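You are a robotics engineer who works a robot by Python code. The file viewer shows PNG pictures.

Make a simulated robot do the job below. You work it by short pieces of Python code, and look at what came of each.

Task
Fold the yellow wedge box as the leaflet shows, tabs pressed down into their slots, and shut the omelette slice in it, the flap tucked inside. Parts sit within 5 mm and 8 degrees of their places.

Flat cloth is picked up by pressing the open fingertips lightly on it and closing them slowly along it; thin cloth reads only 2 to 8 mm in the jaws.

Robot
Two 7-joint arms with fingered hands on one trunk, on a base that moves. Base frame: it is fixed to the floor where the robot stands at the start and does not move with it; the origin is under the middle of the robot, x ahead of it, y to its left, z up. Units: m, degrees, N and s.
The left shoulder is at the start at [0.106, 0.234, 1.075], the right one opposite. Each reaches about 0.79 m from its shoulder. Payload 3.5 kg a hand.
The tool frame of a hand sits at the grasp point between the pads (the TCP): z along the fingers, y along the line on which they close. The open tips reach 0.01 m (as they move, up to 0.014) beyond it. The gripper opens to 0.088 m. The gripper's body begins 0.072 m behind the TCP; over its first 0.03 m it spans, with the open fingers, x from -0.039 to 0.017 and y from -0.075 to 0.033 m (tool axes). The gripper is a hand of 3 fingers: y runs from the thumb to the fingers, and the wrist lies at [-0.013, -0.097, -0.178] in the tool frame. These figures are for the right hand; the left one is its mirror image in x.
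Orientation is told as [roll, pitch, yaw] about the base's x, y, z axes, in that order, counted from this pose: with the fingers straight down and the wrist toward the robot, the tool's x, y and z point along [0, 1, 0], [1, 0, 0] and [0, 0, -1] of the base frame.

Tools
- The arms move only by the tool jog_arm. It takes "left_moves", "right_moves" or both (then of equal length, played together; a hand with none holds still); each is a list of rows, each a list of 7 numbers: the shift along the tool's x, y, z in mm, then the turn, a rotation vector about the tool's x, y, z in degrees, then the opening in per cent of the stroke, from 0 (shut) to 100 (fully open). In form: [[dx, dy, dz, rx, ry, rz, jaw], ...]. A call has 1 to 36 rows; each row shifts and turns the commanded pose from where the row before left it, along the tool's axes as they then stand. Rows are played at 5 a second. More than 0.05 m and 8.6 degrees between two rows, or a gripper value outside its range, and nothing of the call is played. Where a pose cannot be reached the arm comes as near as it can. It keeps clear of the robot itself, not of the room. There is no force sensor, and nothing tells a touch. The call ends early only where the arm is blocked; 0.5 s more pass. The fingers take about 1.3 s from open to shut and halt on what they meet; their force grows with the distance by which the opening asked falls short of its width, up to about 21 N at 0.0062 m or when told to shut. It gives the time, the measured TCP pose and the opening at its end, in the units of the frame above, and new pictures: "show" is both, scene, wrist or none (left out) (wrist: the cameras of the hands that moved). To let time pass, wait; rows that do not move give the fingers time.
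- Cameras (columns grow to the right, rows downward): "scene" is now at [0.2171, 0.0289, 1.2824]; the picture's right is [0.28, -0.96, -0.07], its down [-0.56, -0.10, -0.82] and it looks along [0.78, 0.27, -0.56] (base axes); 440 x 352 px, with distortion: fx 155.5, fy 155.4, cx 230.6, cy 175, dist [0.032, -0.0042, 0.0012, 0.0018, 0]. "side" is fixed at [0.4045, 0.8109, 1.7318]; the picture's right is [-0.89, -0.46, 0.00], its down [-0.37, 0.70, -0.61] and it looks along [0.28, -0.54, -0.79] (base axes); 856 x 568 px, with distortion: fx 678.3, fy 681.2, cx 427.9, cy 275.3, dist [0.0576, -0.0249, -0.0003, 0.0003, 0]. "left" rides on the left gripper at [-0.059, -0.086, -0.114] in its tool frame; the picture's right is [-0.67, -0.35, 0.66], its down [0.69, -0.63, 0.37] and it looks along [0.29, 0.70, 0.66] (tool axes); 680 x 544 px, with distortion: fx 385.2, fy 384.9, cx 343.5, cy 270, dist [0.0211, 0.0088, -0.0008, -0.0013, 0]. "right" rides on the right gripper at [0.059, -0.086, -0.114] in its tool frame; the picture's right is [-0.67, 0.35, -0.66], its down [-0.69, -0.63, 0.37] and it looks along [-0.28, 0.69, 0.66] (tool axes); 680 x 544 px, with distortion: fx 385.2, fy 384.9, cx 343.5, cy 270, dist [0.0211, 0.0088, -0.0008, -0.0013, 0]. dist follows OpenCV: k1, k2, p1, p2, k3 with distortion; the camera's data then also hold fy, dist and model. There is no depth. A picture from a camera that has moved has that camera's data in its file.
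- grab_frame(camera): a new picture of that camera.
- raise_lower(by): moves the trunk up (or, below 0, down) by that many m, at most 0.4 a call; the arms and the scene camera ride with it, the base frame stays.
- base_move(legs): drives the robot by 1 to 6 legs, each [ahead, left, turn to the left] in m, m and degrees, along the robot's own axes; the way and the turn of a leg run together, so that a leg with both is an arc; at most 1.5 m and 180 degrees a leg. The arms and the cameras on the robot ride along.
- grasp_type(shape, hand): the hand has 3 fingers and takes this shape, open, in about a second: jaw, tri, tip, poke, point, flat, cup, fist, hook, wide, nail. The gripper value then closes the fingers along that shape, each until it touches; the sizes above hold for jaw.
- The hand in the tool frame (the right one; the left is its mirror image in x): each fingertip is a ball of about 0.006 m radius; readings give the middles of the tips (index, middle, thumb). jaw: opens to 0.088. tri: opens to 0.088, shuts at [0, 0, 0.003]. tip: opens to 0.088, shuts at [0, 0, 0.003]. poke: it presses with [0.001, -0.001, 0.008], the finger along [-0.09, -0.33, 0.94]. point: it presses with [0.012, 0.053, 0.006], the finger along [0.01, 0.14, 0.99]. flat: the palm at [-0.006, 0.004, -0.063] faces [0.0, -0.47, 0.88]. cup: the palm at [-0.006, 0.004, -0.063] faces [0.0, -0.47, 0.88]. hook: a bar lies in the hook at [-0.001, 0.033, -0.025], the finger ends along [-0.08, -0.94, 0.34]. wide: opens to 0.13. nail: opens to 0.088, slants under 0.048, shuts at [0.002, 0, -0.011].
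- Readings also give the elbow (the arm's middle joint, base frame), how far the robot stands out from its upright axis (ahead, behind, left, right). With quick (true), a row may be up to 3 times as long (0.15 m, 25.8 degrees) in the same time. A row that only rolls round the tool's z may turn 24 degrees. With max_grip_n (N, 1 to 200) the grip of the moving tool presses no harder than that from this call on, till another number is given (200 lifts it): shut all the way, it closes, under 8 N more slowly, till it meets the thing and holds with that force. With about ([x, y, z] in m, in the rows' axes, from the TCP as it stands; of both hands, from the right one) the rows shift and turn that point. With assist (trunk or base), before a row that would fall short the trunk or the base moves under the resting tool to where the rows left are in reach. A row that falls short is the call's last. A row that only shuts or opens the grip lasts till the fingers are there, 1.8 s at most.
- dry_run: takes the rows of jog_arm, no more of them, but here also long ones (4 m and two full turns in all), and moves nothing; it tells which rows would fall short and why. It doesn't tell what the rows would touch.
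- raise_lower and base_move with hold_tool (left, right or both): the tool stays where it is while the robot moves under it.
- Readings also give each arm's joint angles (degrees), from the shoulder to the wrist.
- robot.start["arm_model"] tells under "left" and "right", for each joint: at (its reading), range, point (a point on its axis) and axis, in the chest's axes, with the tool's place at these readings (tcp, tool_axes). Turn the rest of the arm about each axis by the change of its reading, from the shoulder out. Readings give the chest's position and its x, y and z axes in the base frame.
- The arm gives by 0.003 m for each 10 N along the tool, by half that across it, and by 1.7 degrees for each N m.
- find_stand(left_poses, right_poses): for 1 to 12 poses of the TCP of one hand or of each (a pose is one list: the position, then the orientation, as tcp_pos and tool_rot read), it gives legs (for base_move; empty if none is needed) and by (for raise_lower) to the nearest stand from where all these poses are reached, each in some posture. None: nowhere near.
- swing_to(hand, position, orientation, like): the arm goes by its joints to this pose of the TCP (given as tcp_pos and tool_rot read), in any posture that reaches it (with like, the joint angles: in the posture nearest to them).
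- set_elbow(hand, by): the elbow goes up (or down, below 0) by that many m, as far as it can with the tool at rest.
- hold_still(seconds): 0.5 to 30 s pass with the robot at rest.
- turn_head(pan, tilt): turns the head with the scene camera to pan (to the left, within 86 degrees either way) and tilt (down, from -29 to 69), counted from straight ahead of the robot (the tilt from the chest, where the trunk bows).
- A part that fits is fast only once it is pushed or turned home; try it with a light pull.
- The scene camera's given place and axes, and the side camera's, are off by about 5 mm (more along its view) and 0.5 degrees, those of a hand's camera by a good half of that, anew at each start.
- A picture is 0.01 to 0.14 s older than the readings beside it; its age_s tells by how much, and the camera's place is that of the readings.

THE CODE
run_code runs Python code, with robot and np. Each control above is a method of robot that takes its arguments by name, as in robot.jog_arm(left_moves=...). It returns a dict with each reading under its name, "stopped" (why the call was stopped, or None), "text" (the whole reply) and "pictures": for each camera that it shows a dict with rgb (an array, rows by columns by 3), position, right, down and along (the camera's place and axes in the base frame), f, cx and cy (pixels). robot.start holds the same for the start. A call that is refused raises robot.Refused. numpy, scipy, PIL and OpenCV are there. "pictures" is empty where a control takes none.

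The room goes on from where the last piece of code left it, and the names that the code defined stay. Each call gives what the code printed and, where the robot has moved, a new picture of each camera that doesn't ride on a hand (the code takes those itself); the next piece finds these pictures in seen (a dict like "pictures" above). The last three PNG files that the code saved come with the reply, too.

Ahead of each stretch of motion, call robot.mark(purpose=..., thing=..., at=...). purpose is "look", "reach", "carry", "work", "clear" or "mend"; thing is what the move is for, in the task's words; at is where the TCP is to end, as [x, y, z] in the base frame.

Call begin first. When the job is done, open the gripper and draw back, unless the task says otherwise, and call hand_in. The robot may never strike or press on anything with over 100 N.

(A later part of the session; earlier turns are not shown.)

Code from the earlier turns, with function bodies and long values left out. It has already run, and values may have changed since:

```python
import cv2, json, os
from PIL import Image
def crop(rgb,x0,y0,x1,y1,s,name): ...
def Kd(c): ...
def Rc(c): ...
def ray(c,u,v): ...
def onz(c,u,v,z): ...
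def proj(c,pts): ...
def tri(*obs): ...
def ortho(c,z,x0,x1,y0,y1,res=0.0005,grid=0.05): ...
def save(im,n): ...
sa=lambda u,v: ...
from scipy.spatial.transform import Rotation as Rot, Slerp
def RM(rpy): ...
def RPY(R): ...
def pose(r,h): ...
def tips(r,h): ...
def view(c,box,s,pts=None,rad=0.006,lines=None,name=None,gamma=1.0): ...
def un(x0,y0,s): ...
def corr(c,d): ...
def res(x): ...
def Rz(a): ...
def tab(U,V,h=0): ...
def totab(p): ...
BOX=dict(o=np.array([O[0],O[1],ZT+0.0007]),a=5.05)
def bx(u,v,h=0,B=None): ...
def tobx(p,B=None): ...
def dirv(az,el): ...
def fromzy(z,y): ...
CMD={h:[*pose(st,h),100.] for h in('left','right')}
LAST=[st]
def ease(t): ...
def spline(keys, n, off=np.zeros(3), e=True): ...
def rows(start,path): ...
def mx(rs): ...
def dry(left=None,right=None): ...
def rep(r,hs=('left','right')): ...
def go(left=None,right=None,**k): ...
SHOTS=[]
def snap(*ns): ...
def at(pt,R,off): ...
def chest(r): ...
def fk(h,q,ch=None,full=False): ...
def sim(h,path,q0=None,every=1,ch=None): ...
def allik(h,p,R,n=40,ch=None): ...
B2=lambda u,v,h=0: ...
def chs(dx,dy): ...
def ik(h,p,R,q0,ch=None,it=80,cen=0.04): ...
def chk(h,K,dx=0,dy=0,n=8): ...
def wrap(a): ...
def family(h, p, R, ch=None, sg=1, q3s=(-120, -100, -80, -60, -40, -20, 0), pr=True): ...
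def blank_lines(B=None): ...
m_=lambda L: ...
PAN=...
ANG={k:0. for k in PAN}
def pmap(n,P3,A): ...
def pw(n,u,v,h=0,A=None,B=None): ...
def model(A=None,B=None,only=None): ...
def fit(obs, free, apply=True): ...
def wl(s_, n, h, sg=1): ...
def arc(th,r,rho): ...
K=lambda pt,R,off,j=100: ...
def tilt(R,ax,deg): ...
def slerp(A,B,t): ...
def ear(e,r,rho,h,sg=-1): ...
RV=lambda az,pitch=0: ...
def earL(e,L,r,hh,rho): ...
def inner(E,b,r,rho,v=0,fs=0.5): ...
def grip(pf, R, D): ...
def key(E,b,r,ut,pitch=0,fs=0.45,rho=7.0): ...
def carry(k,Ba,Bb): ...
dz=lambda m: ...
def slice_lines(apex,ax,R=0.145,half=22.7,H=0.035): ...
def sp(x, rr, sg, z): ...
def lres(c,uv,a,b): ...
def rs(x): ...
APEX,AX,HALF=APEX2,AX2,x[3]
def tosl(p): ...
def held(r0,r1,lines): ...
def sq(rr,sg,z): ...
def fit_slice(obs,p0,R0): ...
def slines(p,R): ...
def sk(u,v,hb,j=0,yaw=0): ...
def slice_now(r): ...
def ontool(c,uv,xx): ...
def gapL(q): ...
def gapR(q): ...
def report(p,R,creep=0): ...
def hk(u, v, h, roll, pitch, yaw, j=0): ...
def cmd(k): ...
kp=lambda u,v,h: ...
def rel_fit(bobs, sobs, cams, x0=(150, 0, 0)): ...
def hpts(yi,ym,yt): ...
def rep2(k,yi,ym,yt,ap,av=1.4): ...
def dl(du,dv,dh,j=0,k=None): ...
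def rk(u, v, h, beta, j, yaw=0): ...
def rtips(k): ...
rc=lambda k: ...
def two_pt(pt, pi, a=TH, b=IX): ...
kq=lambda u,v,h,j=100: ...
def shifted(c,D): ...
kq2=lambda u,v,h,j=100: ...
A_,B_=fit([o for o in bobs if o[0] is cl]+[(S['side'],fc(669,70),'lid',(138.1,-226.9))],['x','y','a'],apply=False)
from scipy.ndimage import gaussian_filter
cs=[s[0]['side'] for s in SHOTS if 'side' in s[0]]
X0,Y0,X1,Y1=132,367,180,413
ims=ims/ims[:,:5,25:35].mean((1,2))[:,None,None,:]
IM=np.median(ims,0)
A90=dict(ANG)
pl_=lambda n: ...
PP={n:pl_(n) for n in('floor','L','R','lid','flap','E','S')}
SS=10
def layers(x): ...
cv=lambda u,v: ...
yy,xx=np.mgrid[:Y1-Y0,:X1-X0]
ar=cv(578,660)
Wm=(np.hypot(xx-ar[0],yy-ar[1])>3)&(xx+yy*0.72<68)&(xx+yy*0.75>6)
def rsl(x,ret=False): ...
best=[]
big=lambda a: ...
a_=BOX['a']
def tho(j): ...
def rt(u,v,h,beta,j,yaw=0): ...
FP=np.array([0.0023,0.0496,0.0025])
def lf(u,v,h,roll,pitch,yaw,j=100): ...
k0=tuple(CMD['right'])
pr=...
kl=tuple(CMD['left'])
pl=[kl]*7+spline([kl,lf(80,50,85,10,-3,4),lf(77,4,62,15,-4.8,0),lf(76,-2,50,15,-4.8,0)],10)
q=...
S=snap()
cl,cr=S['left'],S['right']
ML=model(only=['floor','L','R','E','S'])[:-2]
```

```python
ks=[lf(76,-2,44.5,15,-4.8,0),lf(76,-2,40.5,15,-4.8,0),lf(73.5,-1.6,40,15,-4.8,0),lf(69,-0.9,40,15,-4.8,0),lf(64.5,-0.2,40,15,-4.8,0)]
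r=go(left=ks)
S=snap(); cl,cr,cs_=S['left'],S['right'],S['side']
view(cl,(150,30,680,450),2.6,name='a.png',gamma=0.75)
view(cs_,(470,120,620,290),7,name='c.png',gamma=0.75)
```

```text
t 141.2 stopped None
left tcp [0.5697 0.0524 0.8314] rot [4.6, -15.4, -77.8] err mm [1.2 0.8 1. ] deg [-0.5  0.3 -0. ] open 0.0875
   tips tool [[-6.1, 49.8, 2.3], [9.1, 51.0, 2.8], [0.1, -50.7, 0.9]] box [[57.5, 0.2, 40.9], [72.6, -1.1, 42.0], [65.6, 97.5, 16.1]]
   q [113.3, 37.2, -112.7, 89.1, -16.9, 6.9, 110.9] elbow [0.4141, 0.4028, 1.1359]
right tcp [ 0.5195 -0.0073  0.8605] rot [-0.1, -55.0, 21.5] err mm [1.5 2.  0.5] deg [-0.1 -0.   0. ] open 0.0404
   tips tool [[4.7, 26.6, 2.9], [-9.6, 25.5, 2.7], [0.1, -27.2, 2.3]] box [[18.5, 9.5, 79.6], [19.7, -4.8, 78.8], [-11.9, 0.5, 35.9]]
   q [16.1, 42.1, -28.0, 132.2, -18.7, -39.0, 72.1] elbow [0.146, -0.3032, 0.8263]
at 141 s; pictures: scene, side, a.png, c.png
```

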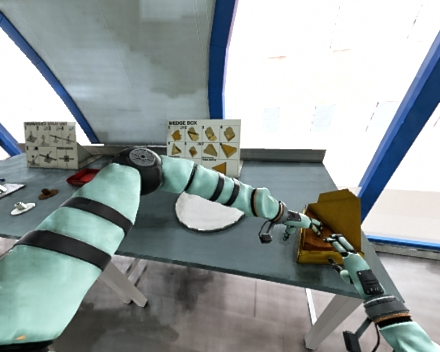

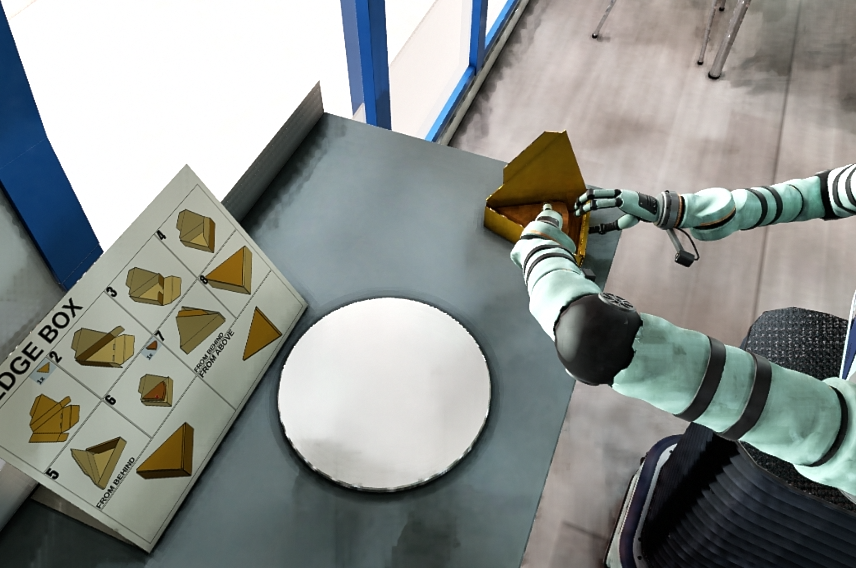

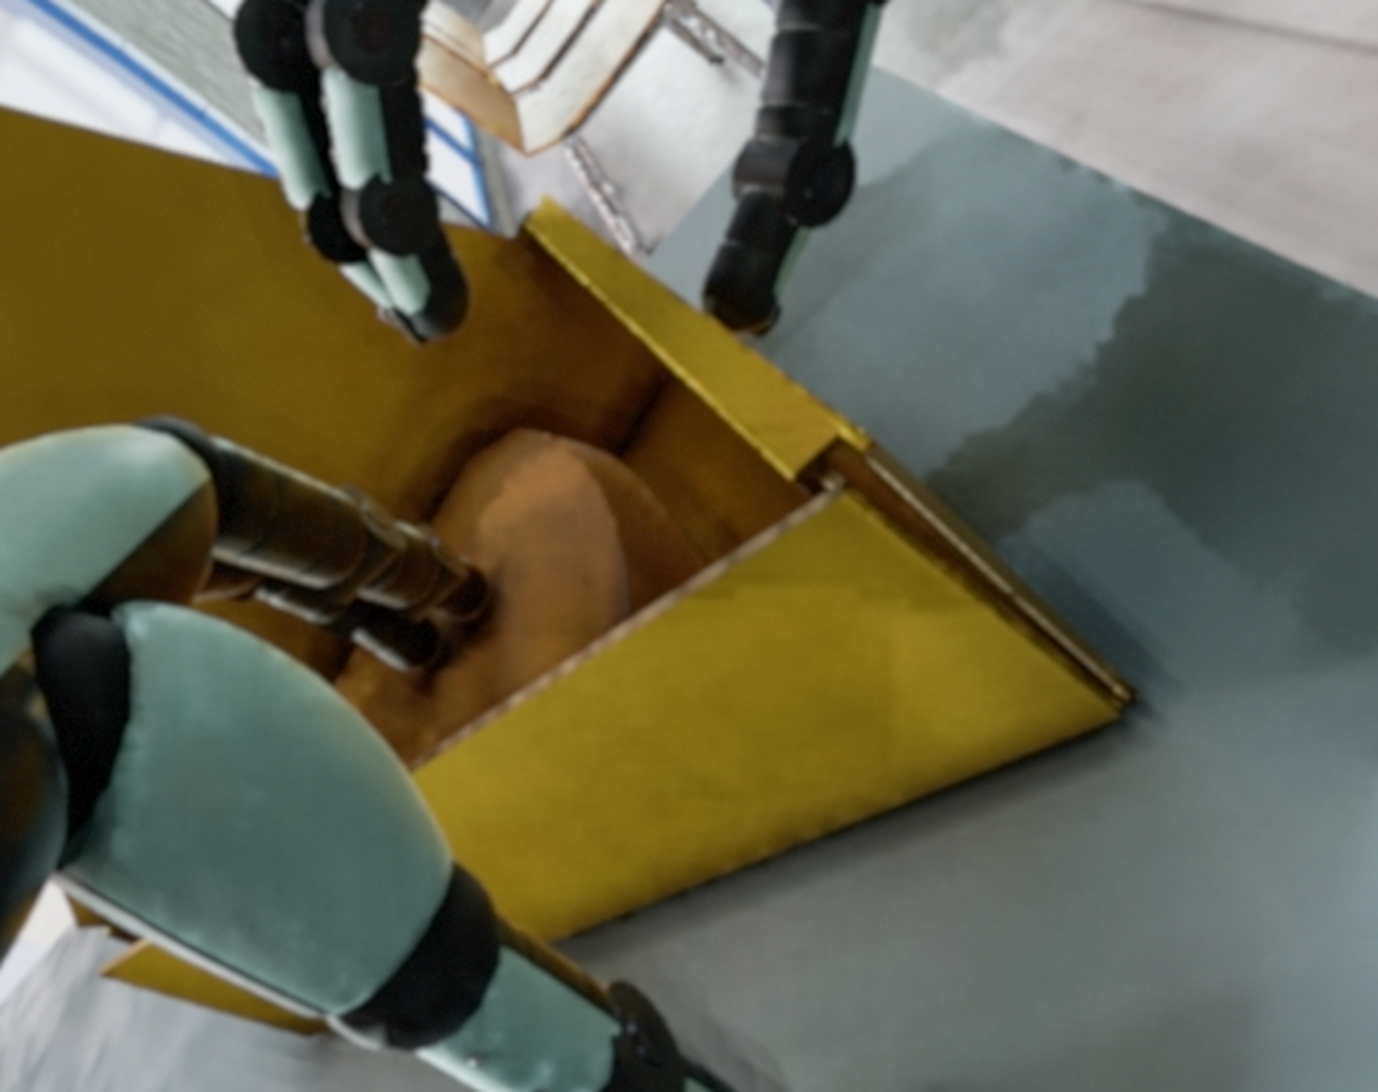

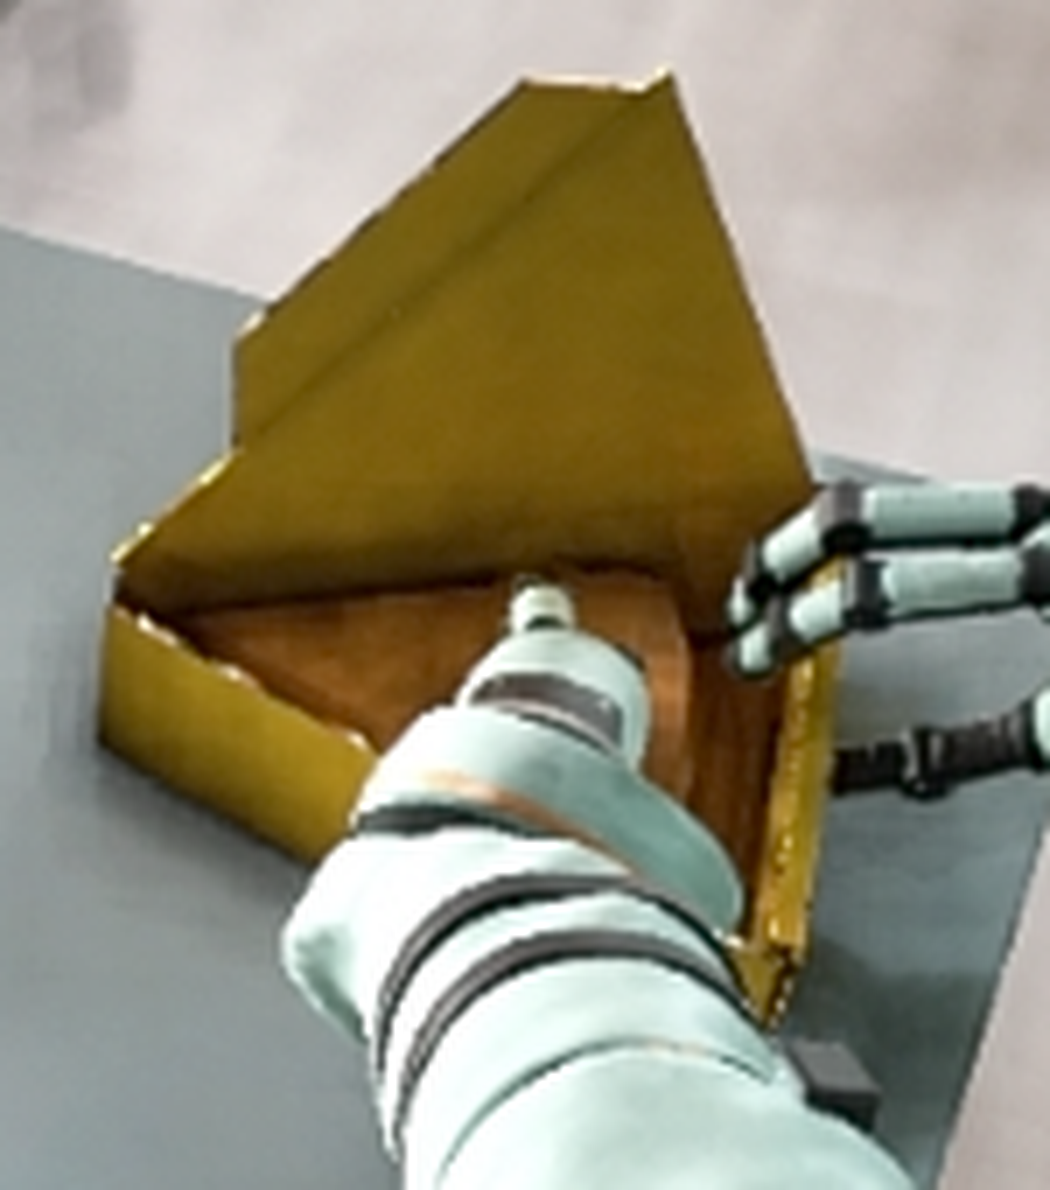

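```python
ks=[lf(64.5,-0.5,37.5,14.5,-5.5,0),lf(64,-0.5,35.8,14,-6,0),lf(61,-0.1,35.8,14,-6,0),lf(57,0.5,35.8,14,-6,0),lf(53.5,1,35.8,14,-6,0)]
d=dry(left=ks); assert 'every row' in d['text']
r=go(left=ks)
S=snap(); cl,cr,cs_=S['left'],S['right'],S['side']
view(cl,(150,30,680,450),2.6,name='a.png',gamma=0.75)
view(cs_,(470,120,620,290),7,name='c.png',gamma=0.75)
```

```text
{'left_moves': (5, (np.float64(4.0), np.float64(0.9)))}
every row is in reach
left fingertips at the last pose, as now bent (base frame): [[0.564, 0.001, 0.838], [0.577, 0.003, 0.838], [0.548, 0.098, 0.815]]
t 142.7 stopped None
left tcp [0.5607 0.0507 0.8315] rot [6.1, -14.8, -77.6] err mm [3.  0.2 4.5] deg [-0.9 -0.1  0.5] open 0.087
   tips tool [[-4.9, 48.9, 2.5], [10.0, 50.8, 3.0], [0.1, -50.7, 0.9]] box [[49.8, 1.3, 40.1], [64.6, -0.5, 41.6], [56.3, 98.0, 16.7]]
   q [115.6, 36.8, -115.0, 92.3, -15.3, 2.5, 112.8] elbow [0.4112, 0.3952, 1.1447]
right tcp [ 0.5198 -0.0074  0.8603] rot [-0.1, -55.0, 21.6] err mm [1.8 1.9 0.3] deg [-0.1 -0.   0.1] open 0.0404
   tips tool [[4.7, 26.6, 2.9], [-9.6, 25.5, 2.7], [0.1, -27.2, 2.3]] box [[18.8, 9.4, 79.4], [20.0, -4.9, 78.6], [-11.6, 0.3, 35.7]]
   q [16.1, 42.1, -28.0, 132.0, -18.8, -38.8, 72.1] elbow [0.146, -0.3032, 0.8263]
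at 143 s; pictures: scene, side, a.png, c.png
```

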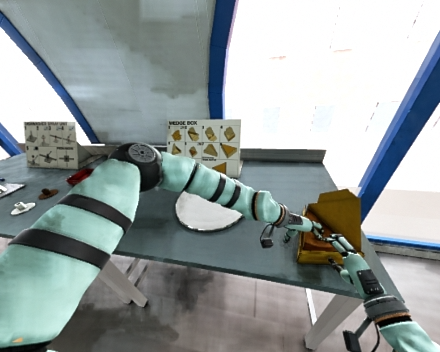

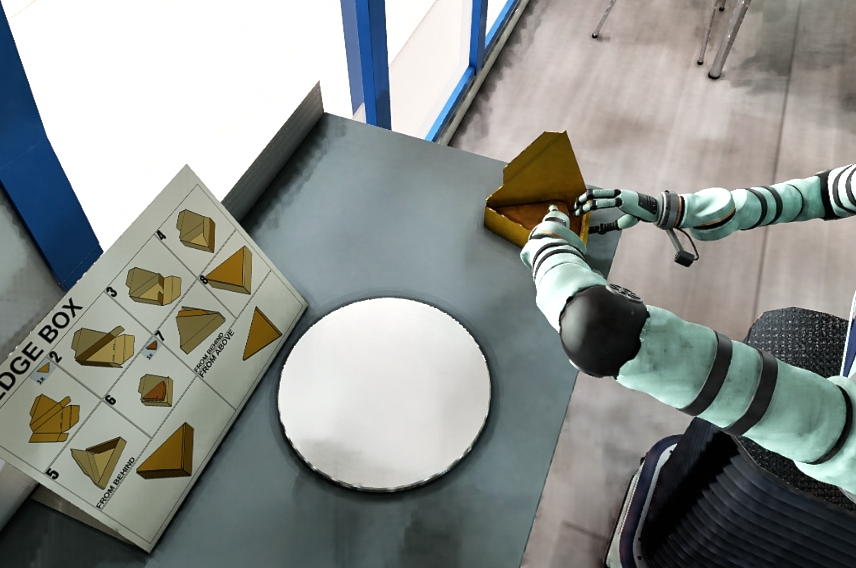

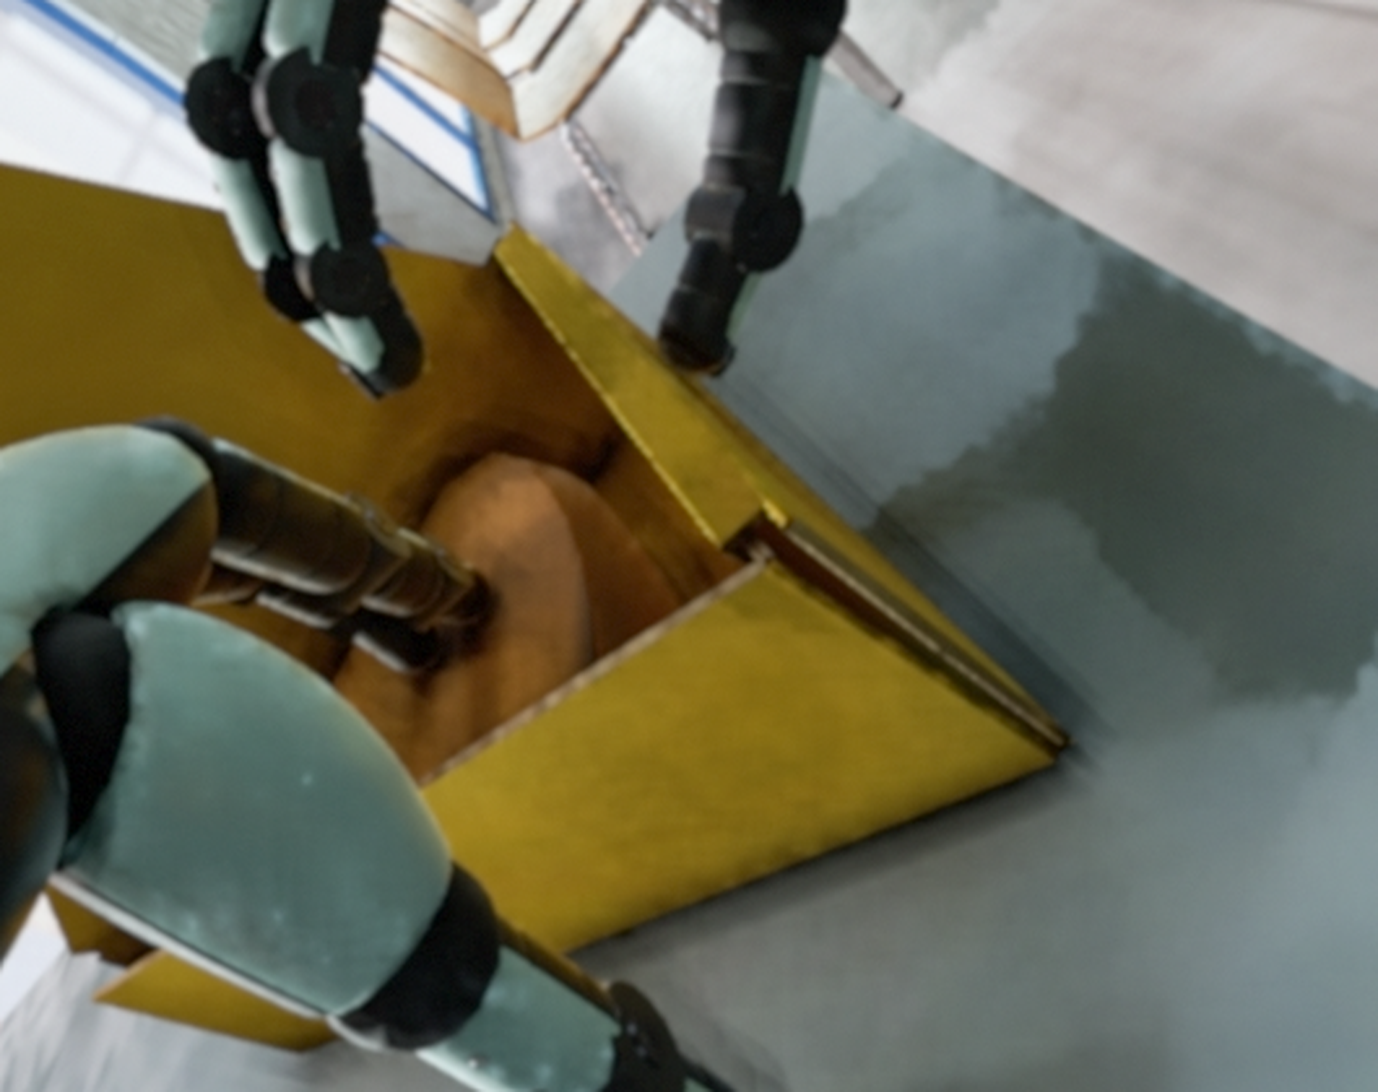

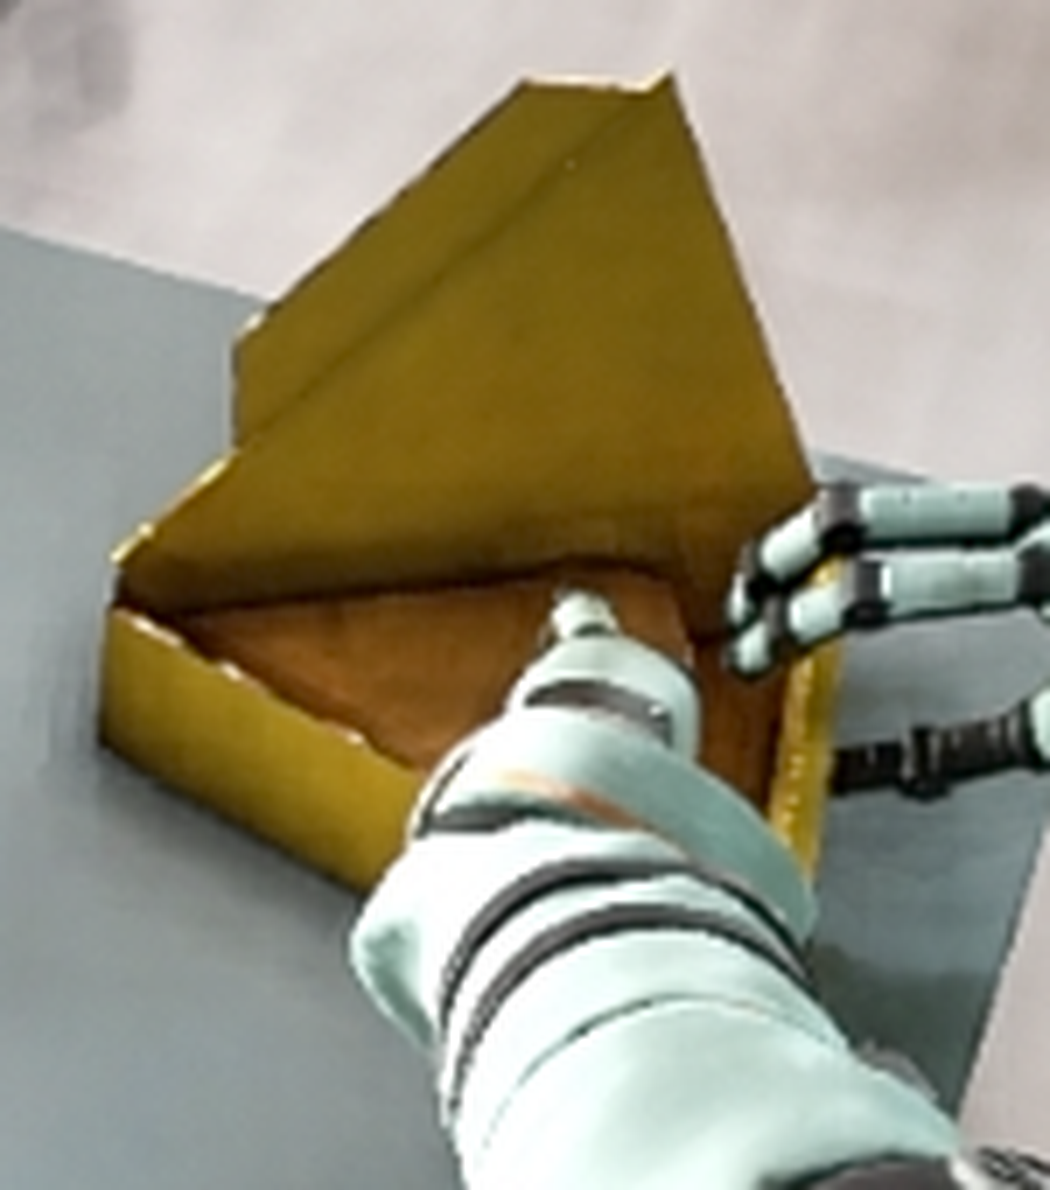

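```python
MO=np.array([0.0098,0.0502,0.003])
def lm(u,v,h,roll=7,pitch=4,yaw=0,j=100): return K(bx(u,v,h),hk(0,0,0,roll,pitch,yaw)[1],MO,j)
k0=tuple(CMD['left'])
pl=[dl(2,0,8,100,k0)]; pl+=spline([pl[-1],lm(80,1,53,12,-3),lm(125,4,56,8,2.5),lm(143,8,48)],8)
d=dry(left=pl+[lm(144,9,36),lm(131,9,36)]); assert 'every row' in d['text']
robot.mark(purpose='mend',thing='omelette slice (draw it back to its place)',at=[float(v) for v in lm(132,9,36)[0]])
r=go(left=pl)
S=snap(); cl,cr,cs_=S['left'],S['right'],S['side']; ML=model(only=['floor','L','R','E','S'])[:-2]
sl_=slines(bx(166.7,-3.3,38.5),Rz(a_-0.9))
view(cl,(150,100,680,480),2.6,name='a.png',gamma=0.7)
view(cl,(150,100,680,480),2.6,lines=ML+sl_[:1],pts=list(tips(r,'left')),name='b.png',gamma=0.7)
view(cs_,(470,120,620,290),7,lines=sl_[:1],name='c.png',gamma=0.75)
```

```text
{'left_moves': (11, (np.float64(14.4), np.float64(2.1)))}
every row is in reach
left fingertips at the last pose, as now bent (base frame): [[0.63, 0.027, 0.84], [0.645, 0.028, 0.838], [0.611, 0.124, 0.828]]
t 145.0 stopped None
left tcp [0.6351 0.0772 0.849 ] rot [-4.0, -7.1, -76.1] err mm [ 0.8 -0.2  2.4] deg [-0.1 -0.1  0. ] open 0.0867
   tips tool [[-5.4, 46.3, 4.0], [9.1, 50.2, 2.6], [0.1, -50.7, 0.9]] box [[128.5, 11.4, 50.1], [143.1, 7.7, 51.0], [133.3, 108.0, 40.8]]
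   q [113.1, 30.1, -113.1, 60.8, -24.0, 41.5, 107.0] elbow [0.4212, 0.3646, 1.1252]
right tcp [ 0.5201 -0.0077  0.8603] rot [-0.2, -54.8, 21.5] err mm [2.1 1.6 0.3] deg [-0.2  0.1 -0.1] open 0.0402
   tips tool [[4.7, 26.6, 2.9], [-9.6, 25.5, 2.7], [0.1, -27.2, 2.3]] box [[19.1, 9.0, 79.4], [20.3, -5.3, 78.6], [-11.5, -0.0, 35.7]]
   q [16.3, 42.4, -27.9, 132.5, -18.3, -39.3, 72.1] elbow [0.1498, -0.3018, 0.8255]
at 145 s; pictures: scene, side, a.png, b.png, c.png
```

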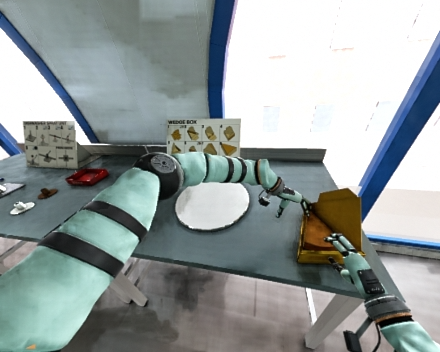

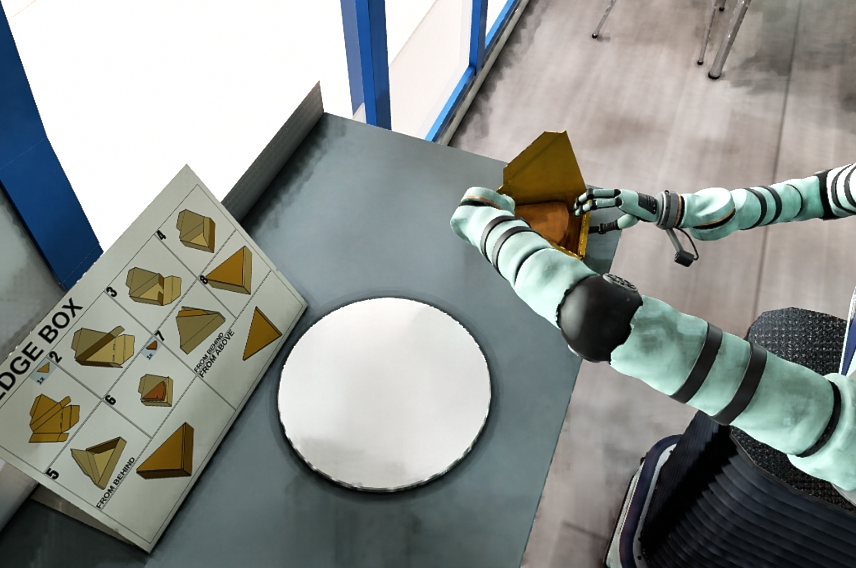

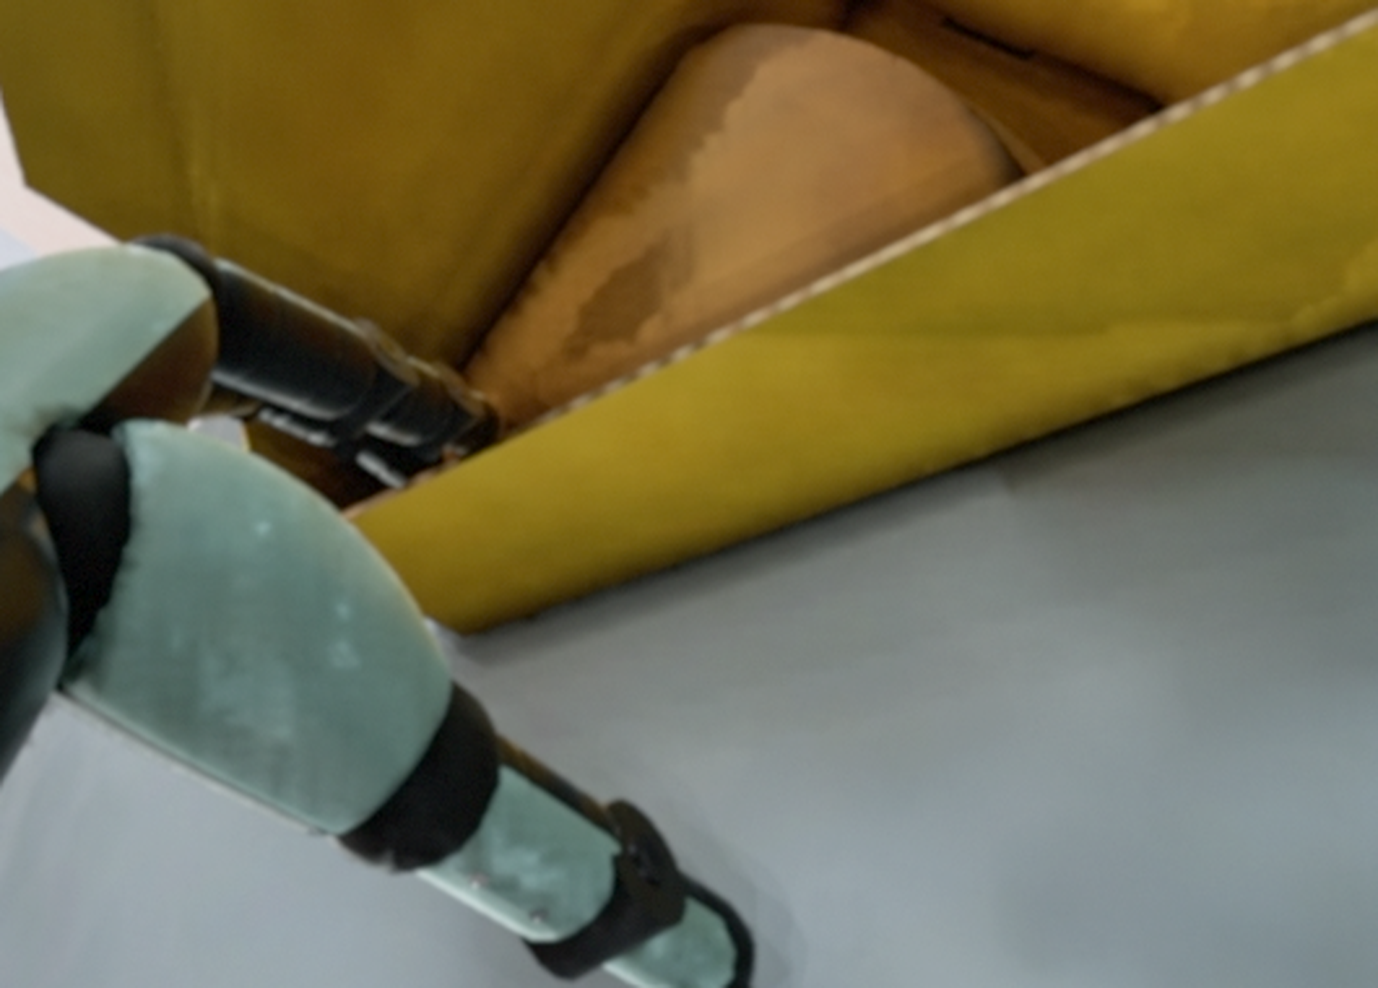

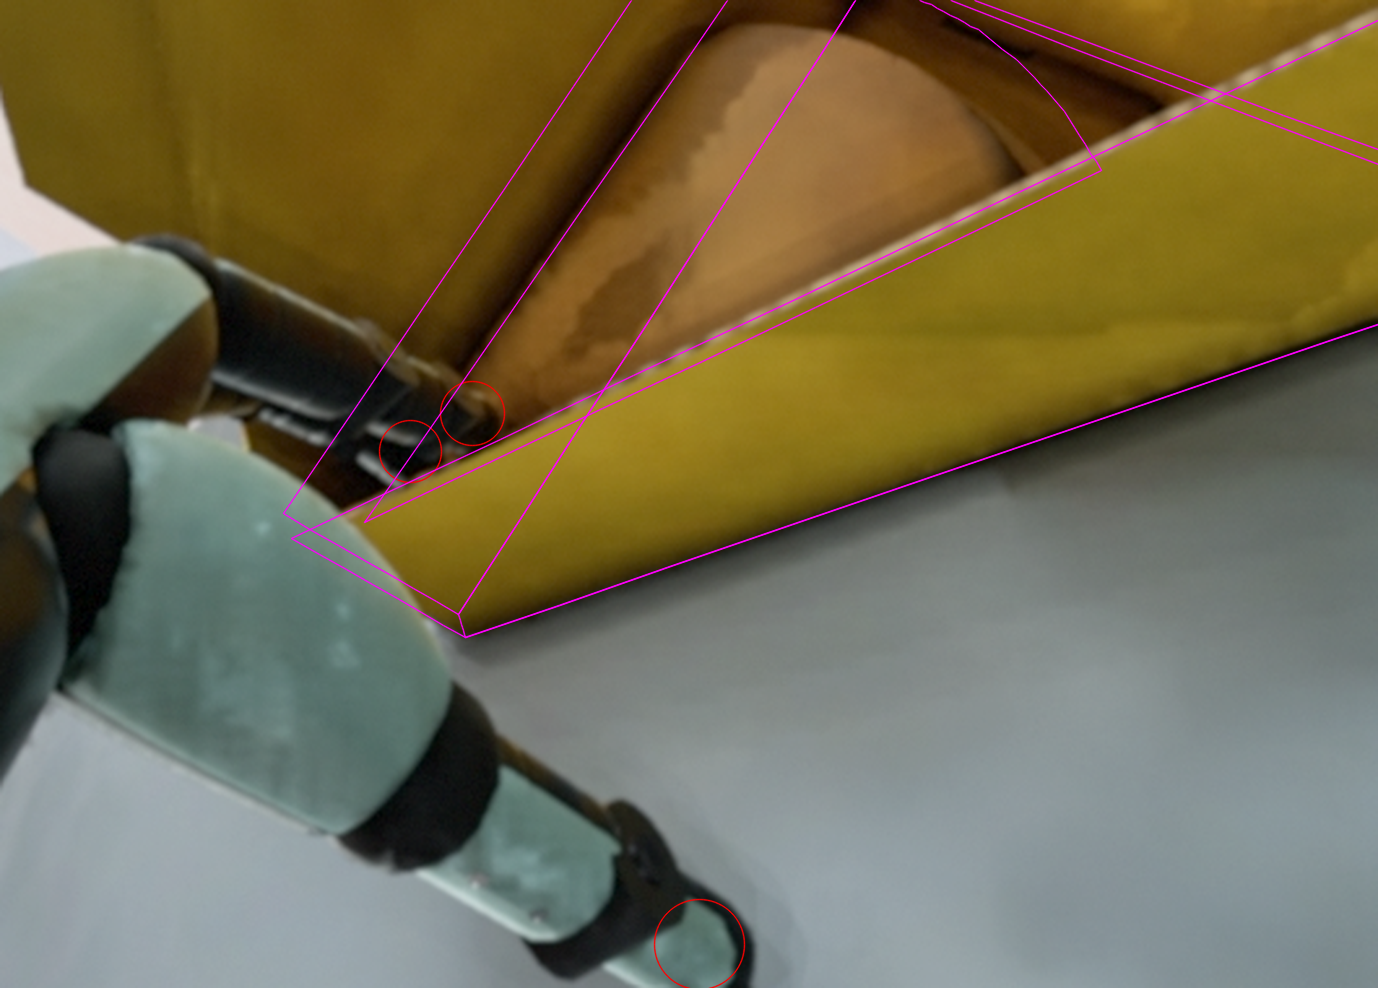

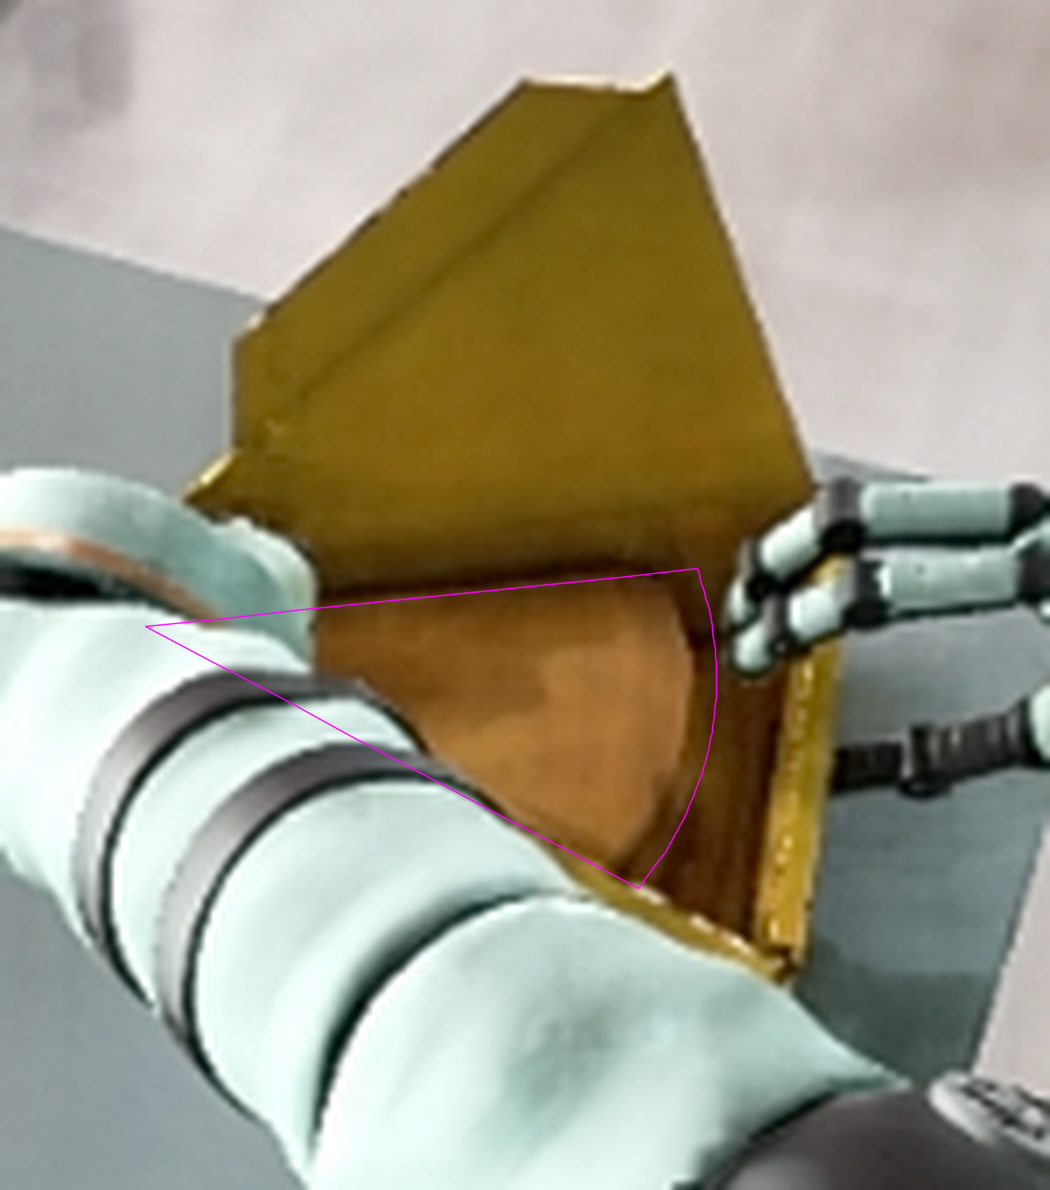

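```python
ks=[lm(143,9,45,7,5,-4.5),lm(143,10,41,7,6,-9),lm(143,10.2,37,7,6,-9),lm(143,10.2,34.3,7,6,-9)]
d=dry(left=ks+[lm(131,10.2,34.3,7,6,-9)]); assert 'every row' in d['text']
r=go(left=ks)
S=snap(); cl,cr,cs_=S['left'],S['right'],S['side']
view(cl,(150,100,680,480),2.6,lines=ML+sl_[:1],name='b.png',gamma=0.7)
t=tobx(tips(r,'left')); print('outside the face',((t[:2,1]+3.3-(166.7-t[:2,0])*0.432)*0.918).round(1))
```

```text
{'left_moves': (5, (np.float64(12.0), np.float64(4.6)))}
every row is in reach
left fingertips at the last pose, as now bent (base frame): [[0.629, 0.033, 0.837], [0.643, 0.03, 0.836], [0.625, 0.129, 0.827]]
t 146.2 stopped None
left tcp [0.6424 0.081  0.8398] rot [-6.1, -7.9, -84.9] err mm [ 1.2 -1.3  6.6] deg [-0.9 -0.  -0. ] open 0.0872
   tips tool [[-5.1, 50.9, 2.1], [8.7, 51.3, 1.6], [0.1, -50.7, 0.9]] box [[129.2, 10.5, 44.3], [142.7, 8.0, 43.4], [149.0, 109.4, 30.9]]
   q [107.7, 23.8, -109.8, 42.8, -27.3, 62.1, 90.1] elbow [0.4216, 0.3377, 1.0847]
right tcp [ 0.5193 -0.0076  0.8604] rot [-0.2, -54.9, 21.7] err mm [1.3 1.7 0.4] deg [-0.1  0.1  0.1] open 0.0402
   tips tool [[4.7, 26.6, 2.9], [-9.6, 25.5, 2.7], [0.1, -27.2, 2.3]] box [[18.3, 9.3, 79.5], [19.5, -4.9, 78.7], [-12.2, 0.2, 35.8]]
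   q [16.3, 42.3, -27.9, 132.2, -18.4, -39.1, 72.1] elbow [0.1498, -0.3018, 0.8255]
outside the face [-2.2  0.8]
at 146 s; pictures: scene, side, b.png
```

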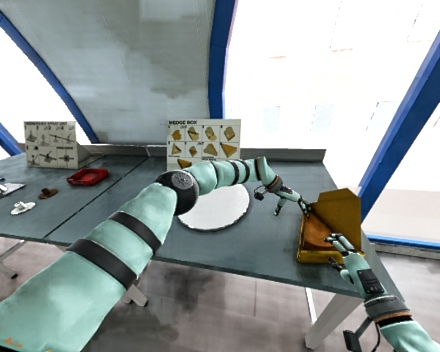

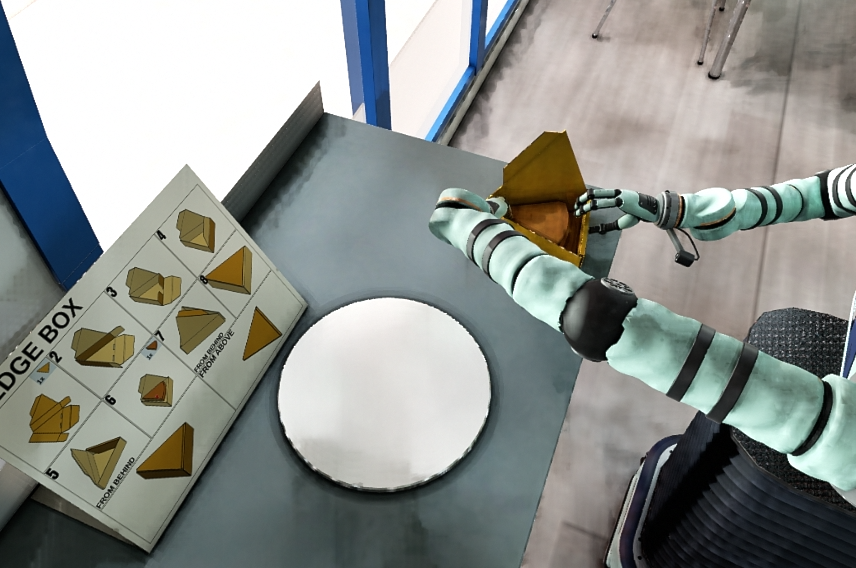

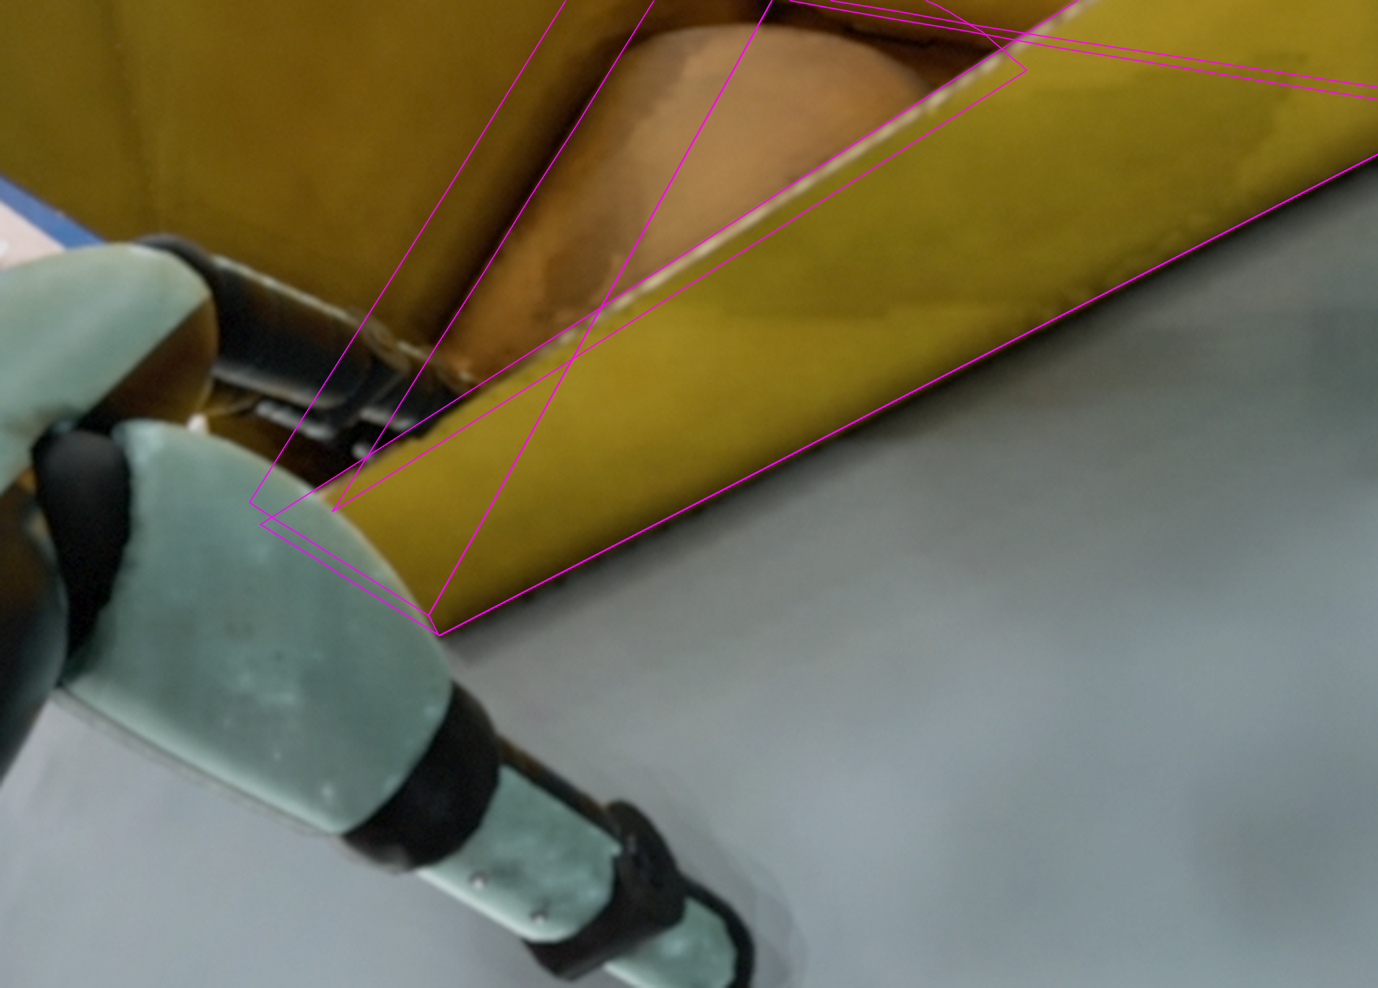

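```python
ks=[lm(142,9,41,4,5,-9),lm(139.5,9.5,44,-2,3,-10),lm(137,11.5,44,-8,0.5,-11),lm(136,13.3,41,-11,-1,-12),lm(136,13.8,36.5,-11,-1,-12),lm(136,13.8,33,-11,-1,-12)]
d=dry(left=ks+[lm(124,13.8,33,-11,-1,-12)]); assert 'every row' in d['text']
r=go(left=ks)
S=snap(); cl,cr,cs_=S['left'],S['right'],S['side']
view(cl,(150,150,600,480),3,lines=ML+sl_[:1],name='b.png',gamma=0.7)
view(cl,(230,230,450,400),6,name='a.png',gamma=0.6)
t=tobx(tips(r,'left')); print('outside the face',((t[:2,1]+3.3-(166.7-t[:2,0])*0.432)*0.918).round(1))
```

```text
{'left_moves': (7, (np.float64(12.0), np.float64(6.6)))}
every row is in reach
left fingertips at the last pose, as now bent (base frame): [[0.621, 0.031, 0.835], [0.635, 0.031, 0.836], [0.624, 0.13, 0.856]]
t 147.8 stopped None
left tcp [0.6387 0.0831 0.8521] rot [0.9, 10.1, -88.3] err mm [ 2.4 -0.3  5.7] deg [-0.9  0.1  0.1] open 0.0868
   tips tool [[-4.8, 49.1, 2.5], [9.2, 50.0, 2.7], [0.1, -50.7, 0.9]] box [[124.2, 16.8, 40.0], [137.8, 13.1, 39.8], [148.9, 111.7, 59.1]]
   q [117.9, 18.1, -120.8, 44.5, -36.6, 63.3, 99.6] elbow [0.4159, 0.2983, 1.1258]
right tcp [ 0.5193 -0.0075  0.8606] rot [-0.2, -54.9, 21.7] err mm [1.3 1.8 0.6] deg [-0.1  0.1  0.1] open 0.0402
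   tips tool [[4.7, 26.6, 2.9], [-9.6, 25.5, 2.7], [0.1, -27.2, 2.3]] box [[18.3, 9.4, 79.7], [19.5, -4.8, 78.9], [-12.1, 0.3, 36.0]]
   q [16.3, 42.3, -27.9, 132.3, -18.4, -39.2, 72.1] elbow [0.1498, -0.3018, 0.8255]
outside the face [1.6 3.6]
at 148 s; pictures: scene, side, b.png, a.png
```

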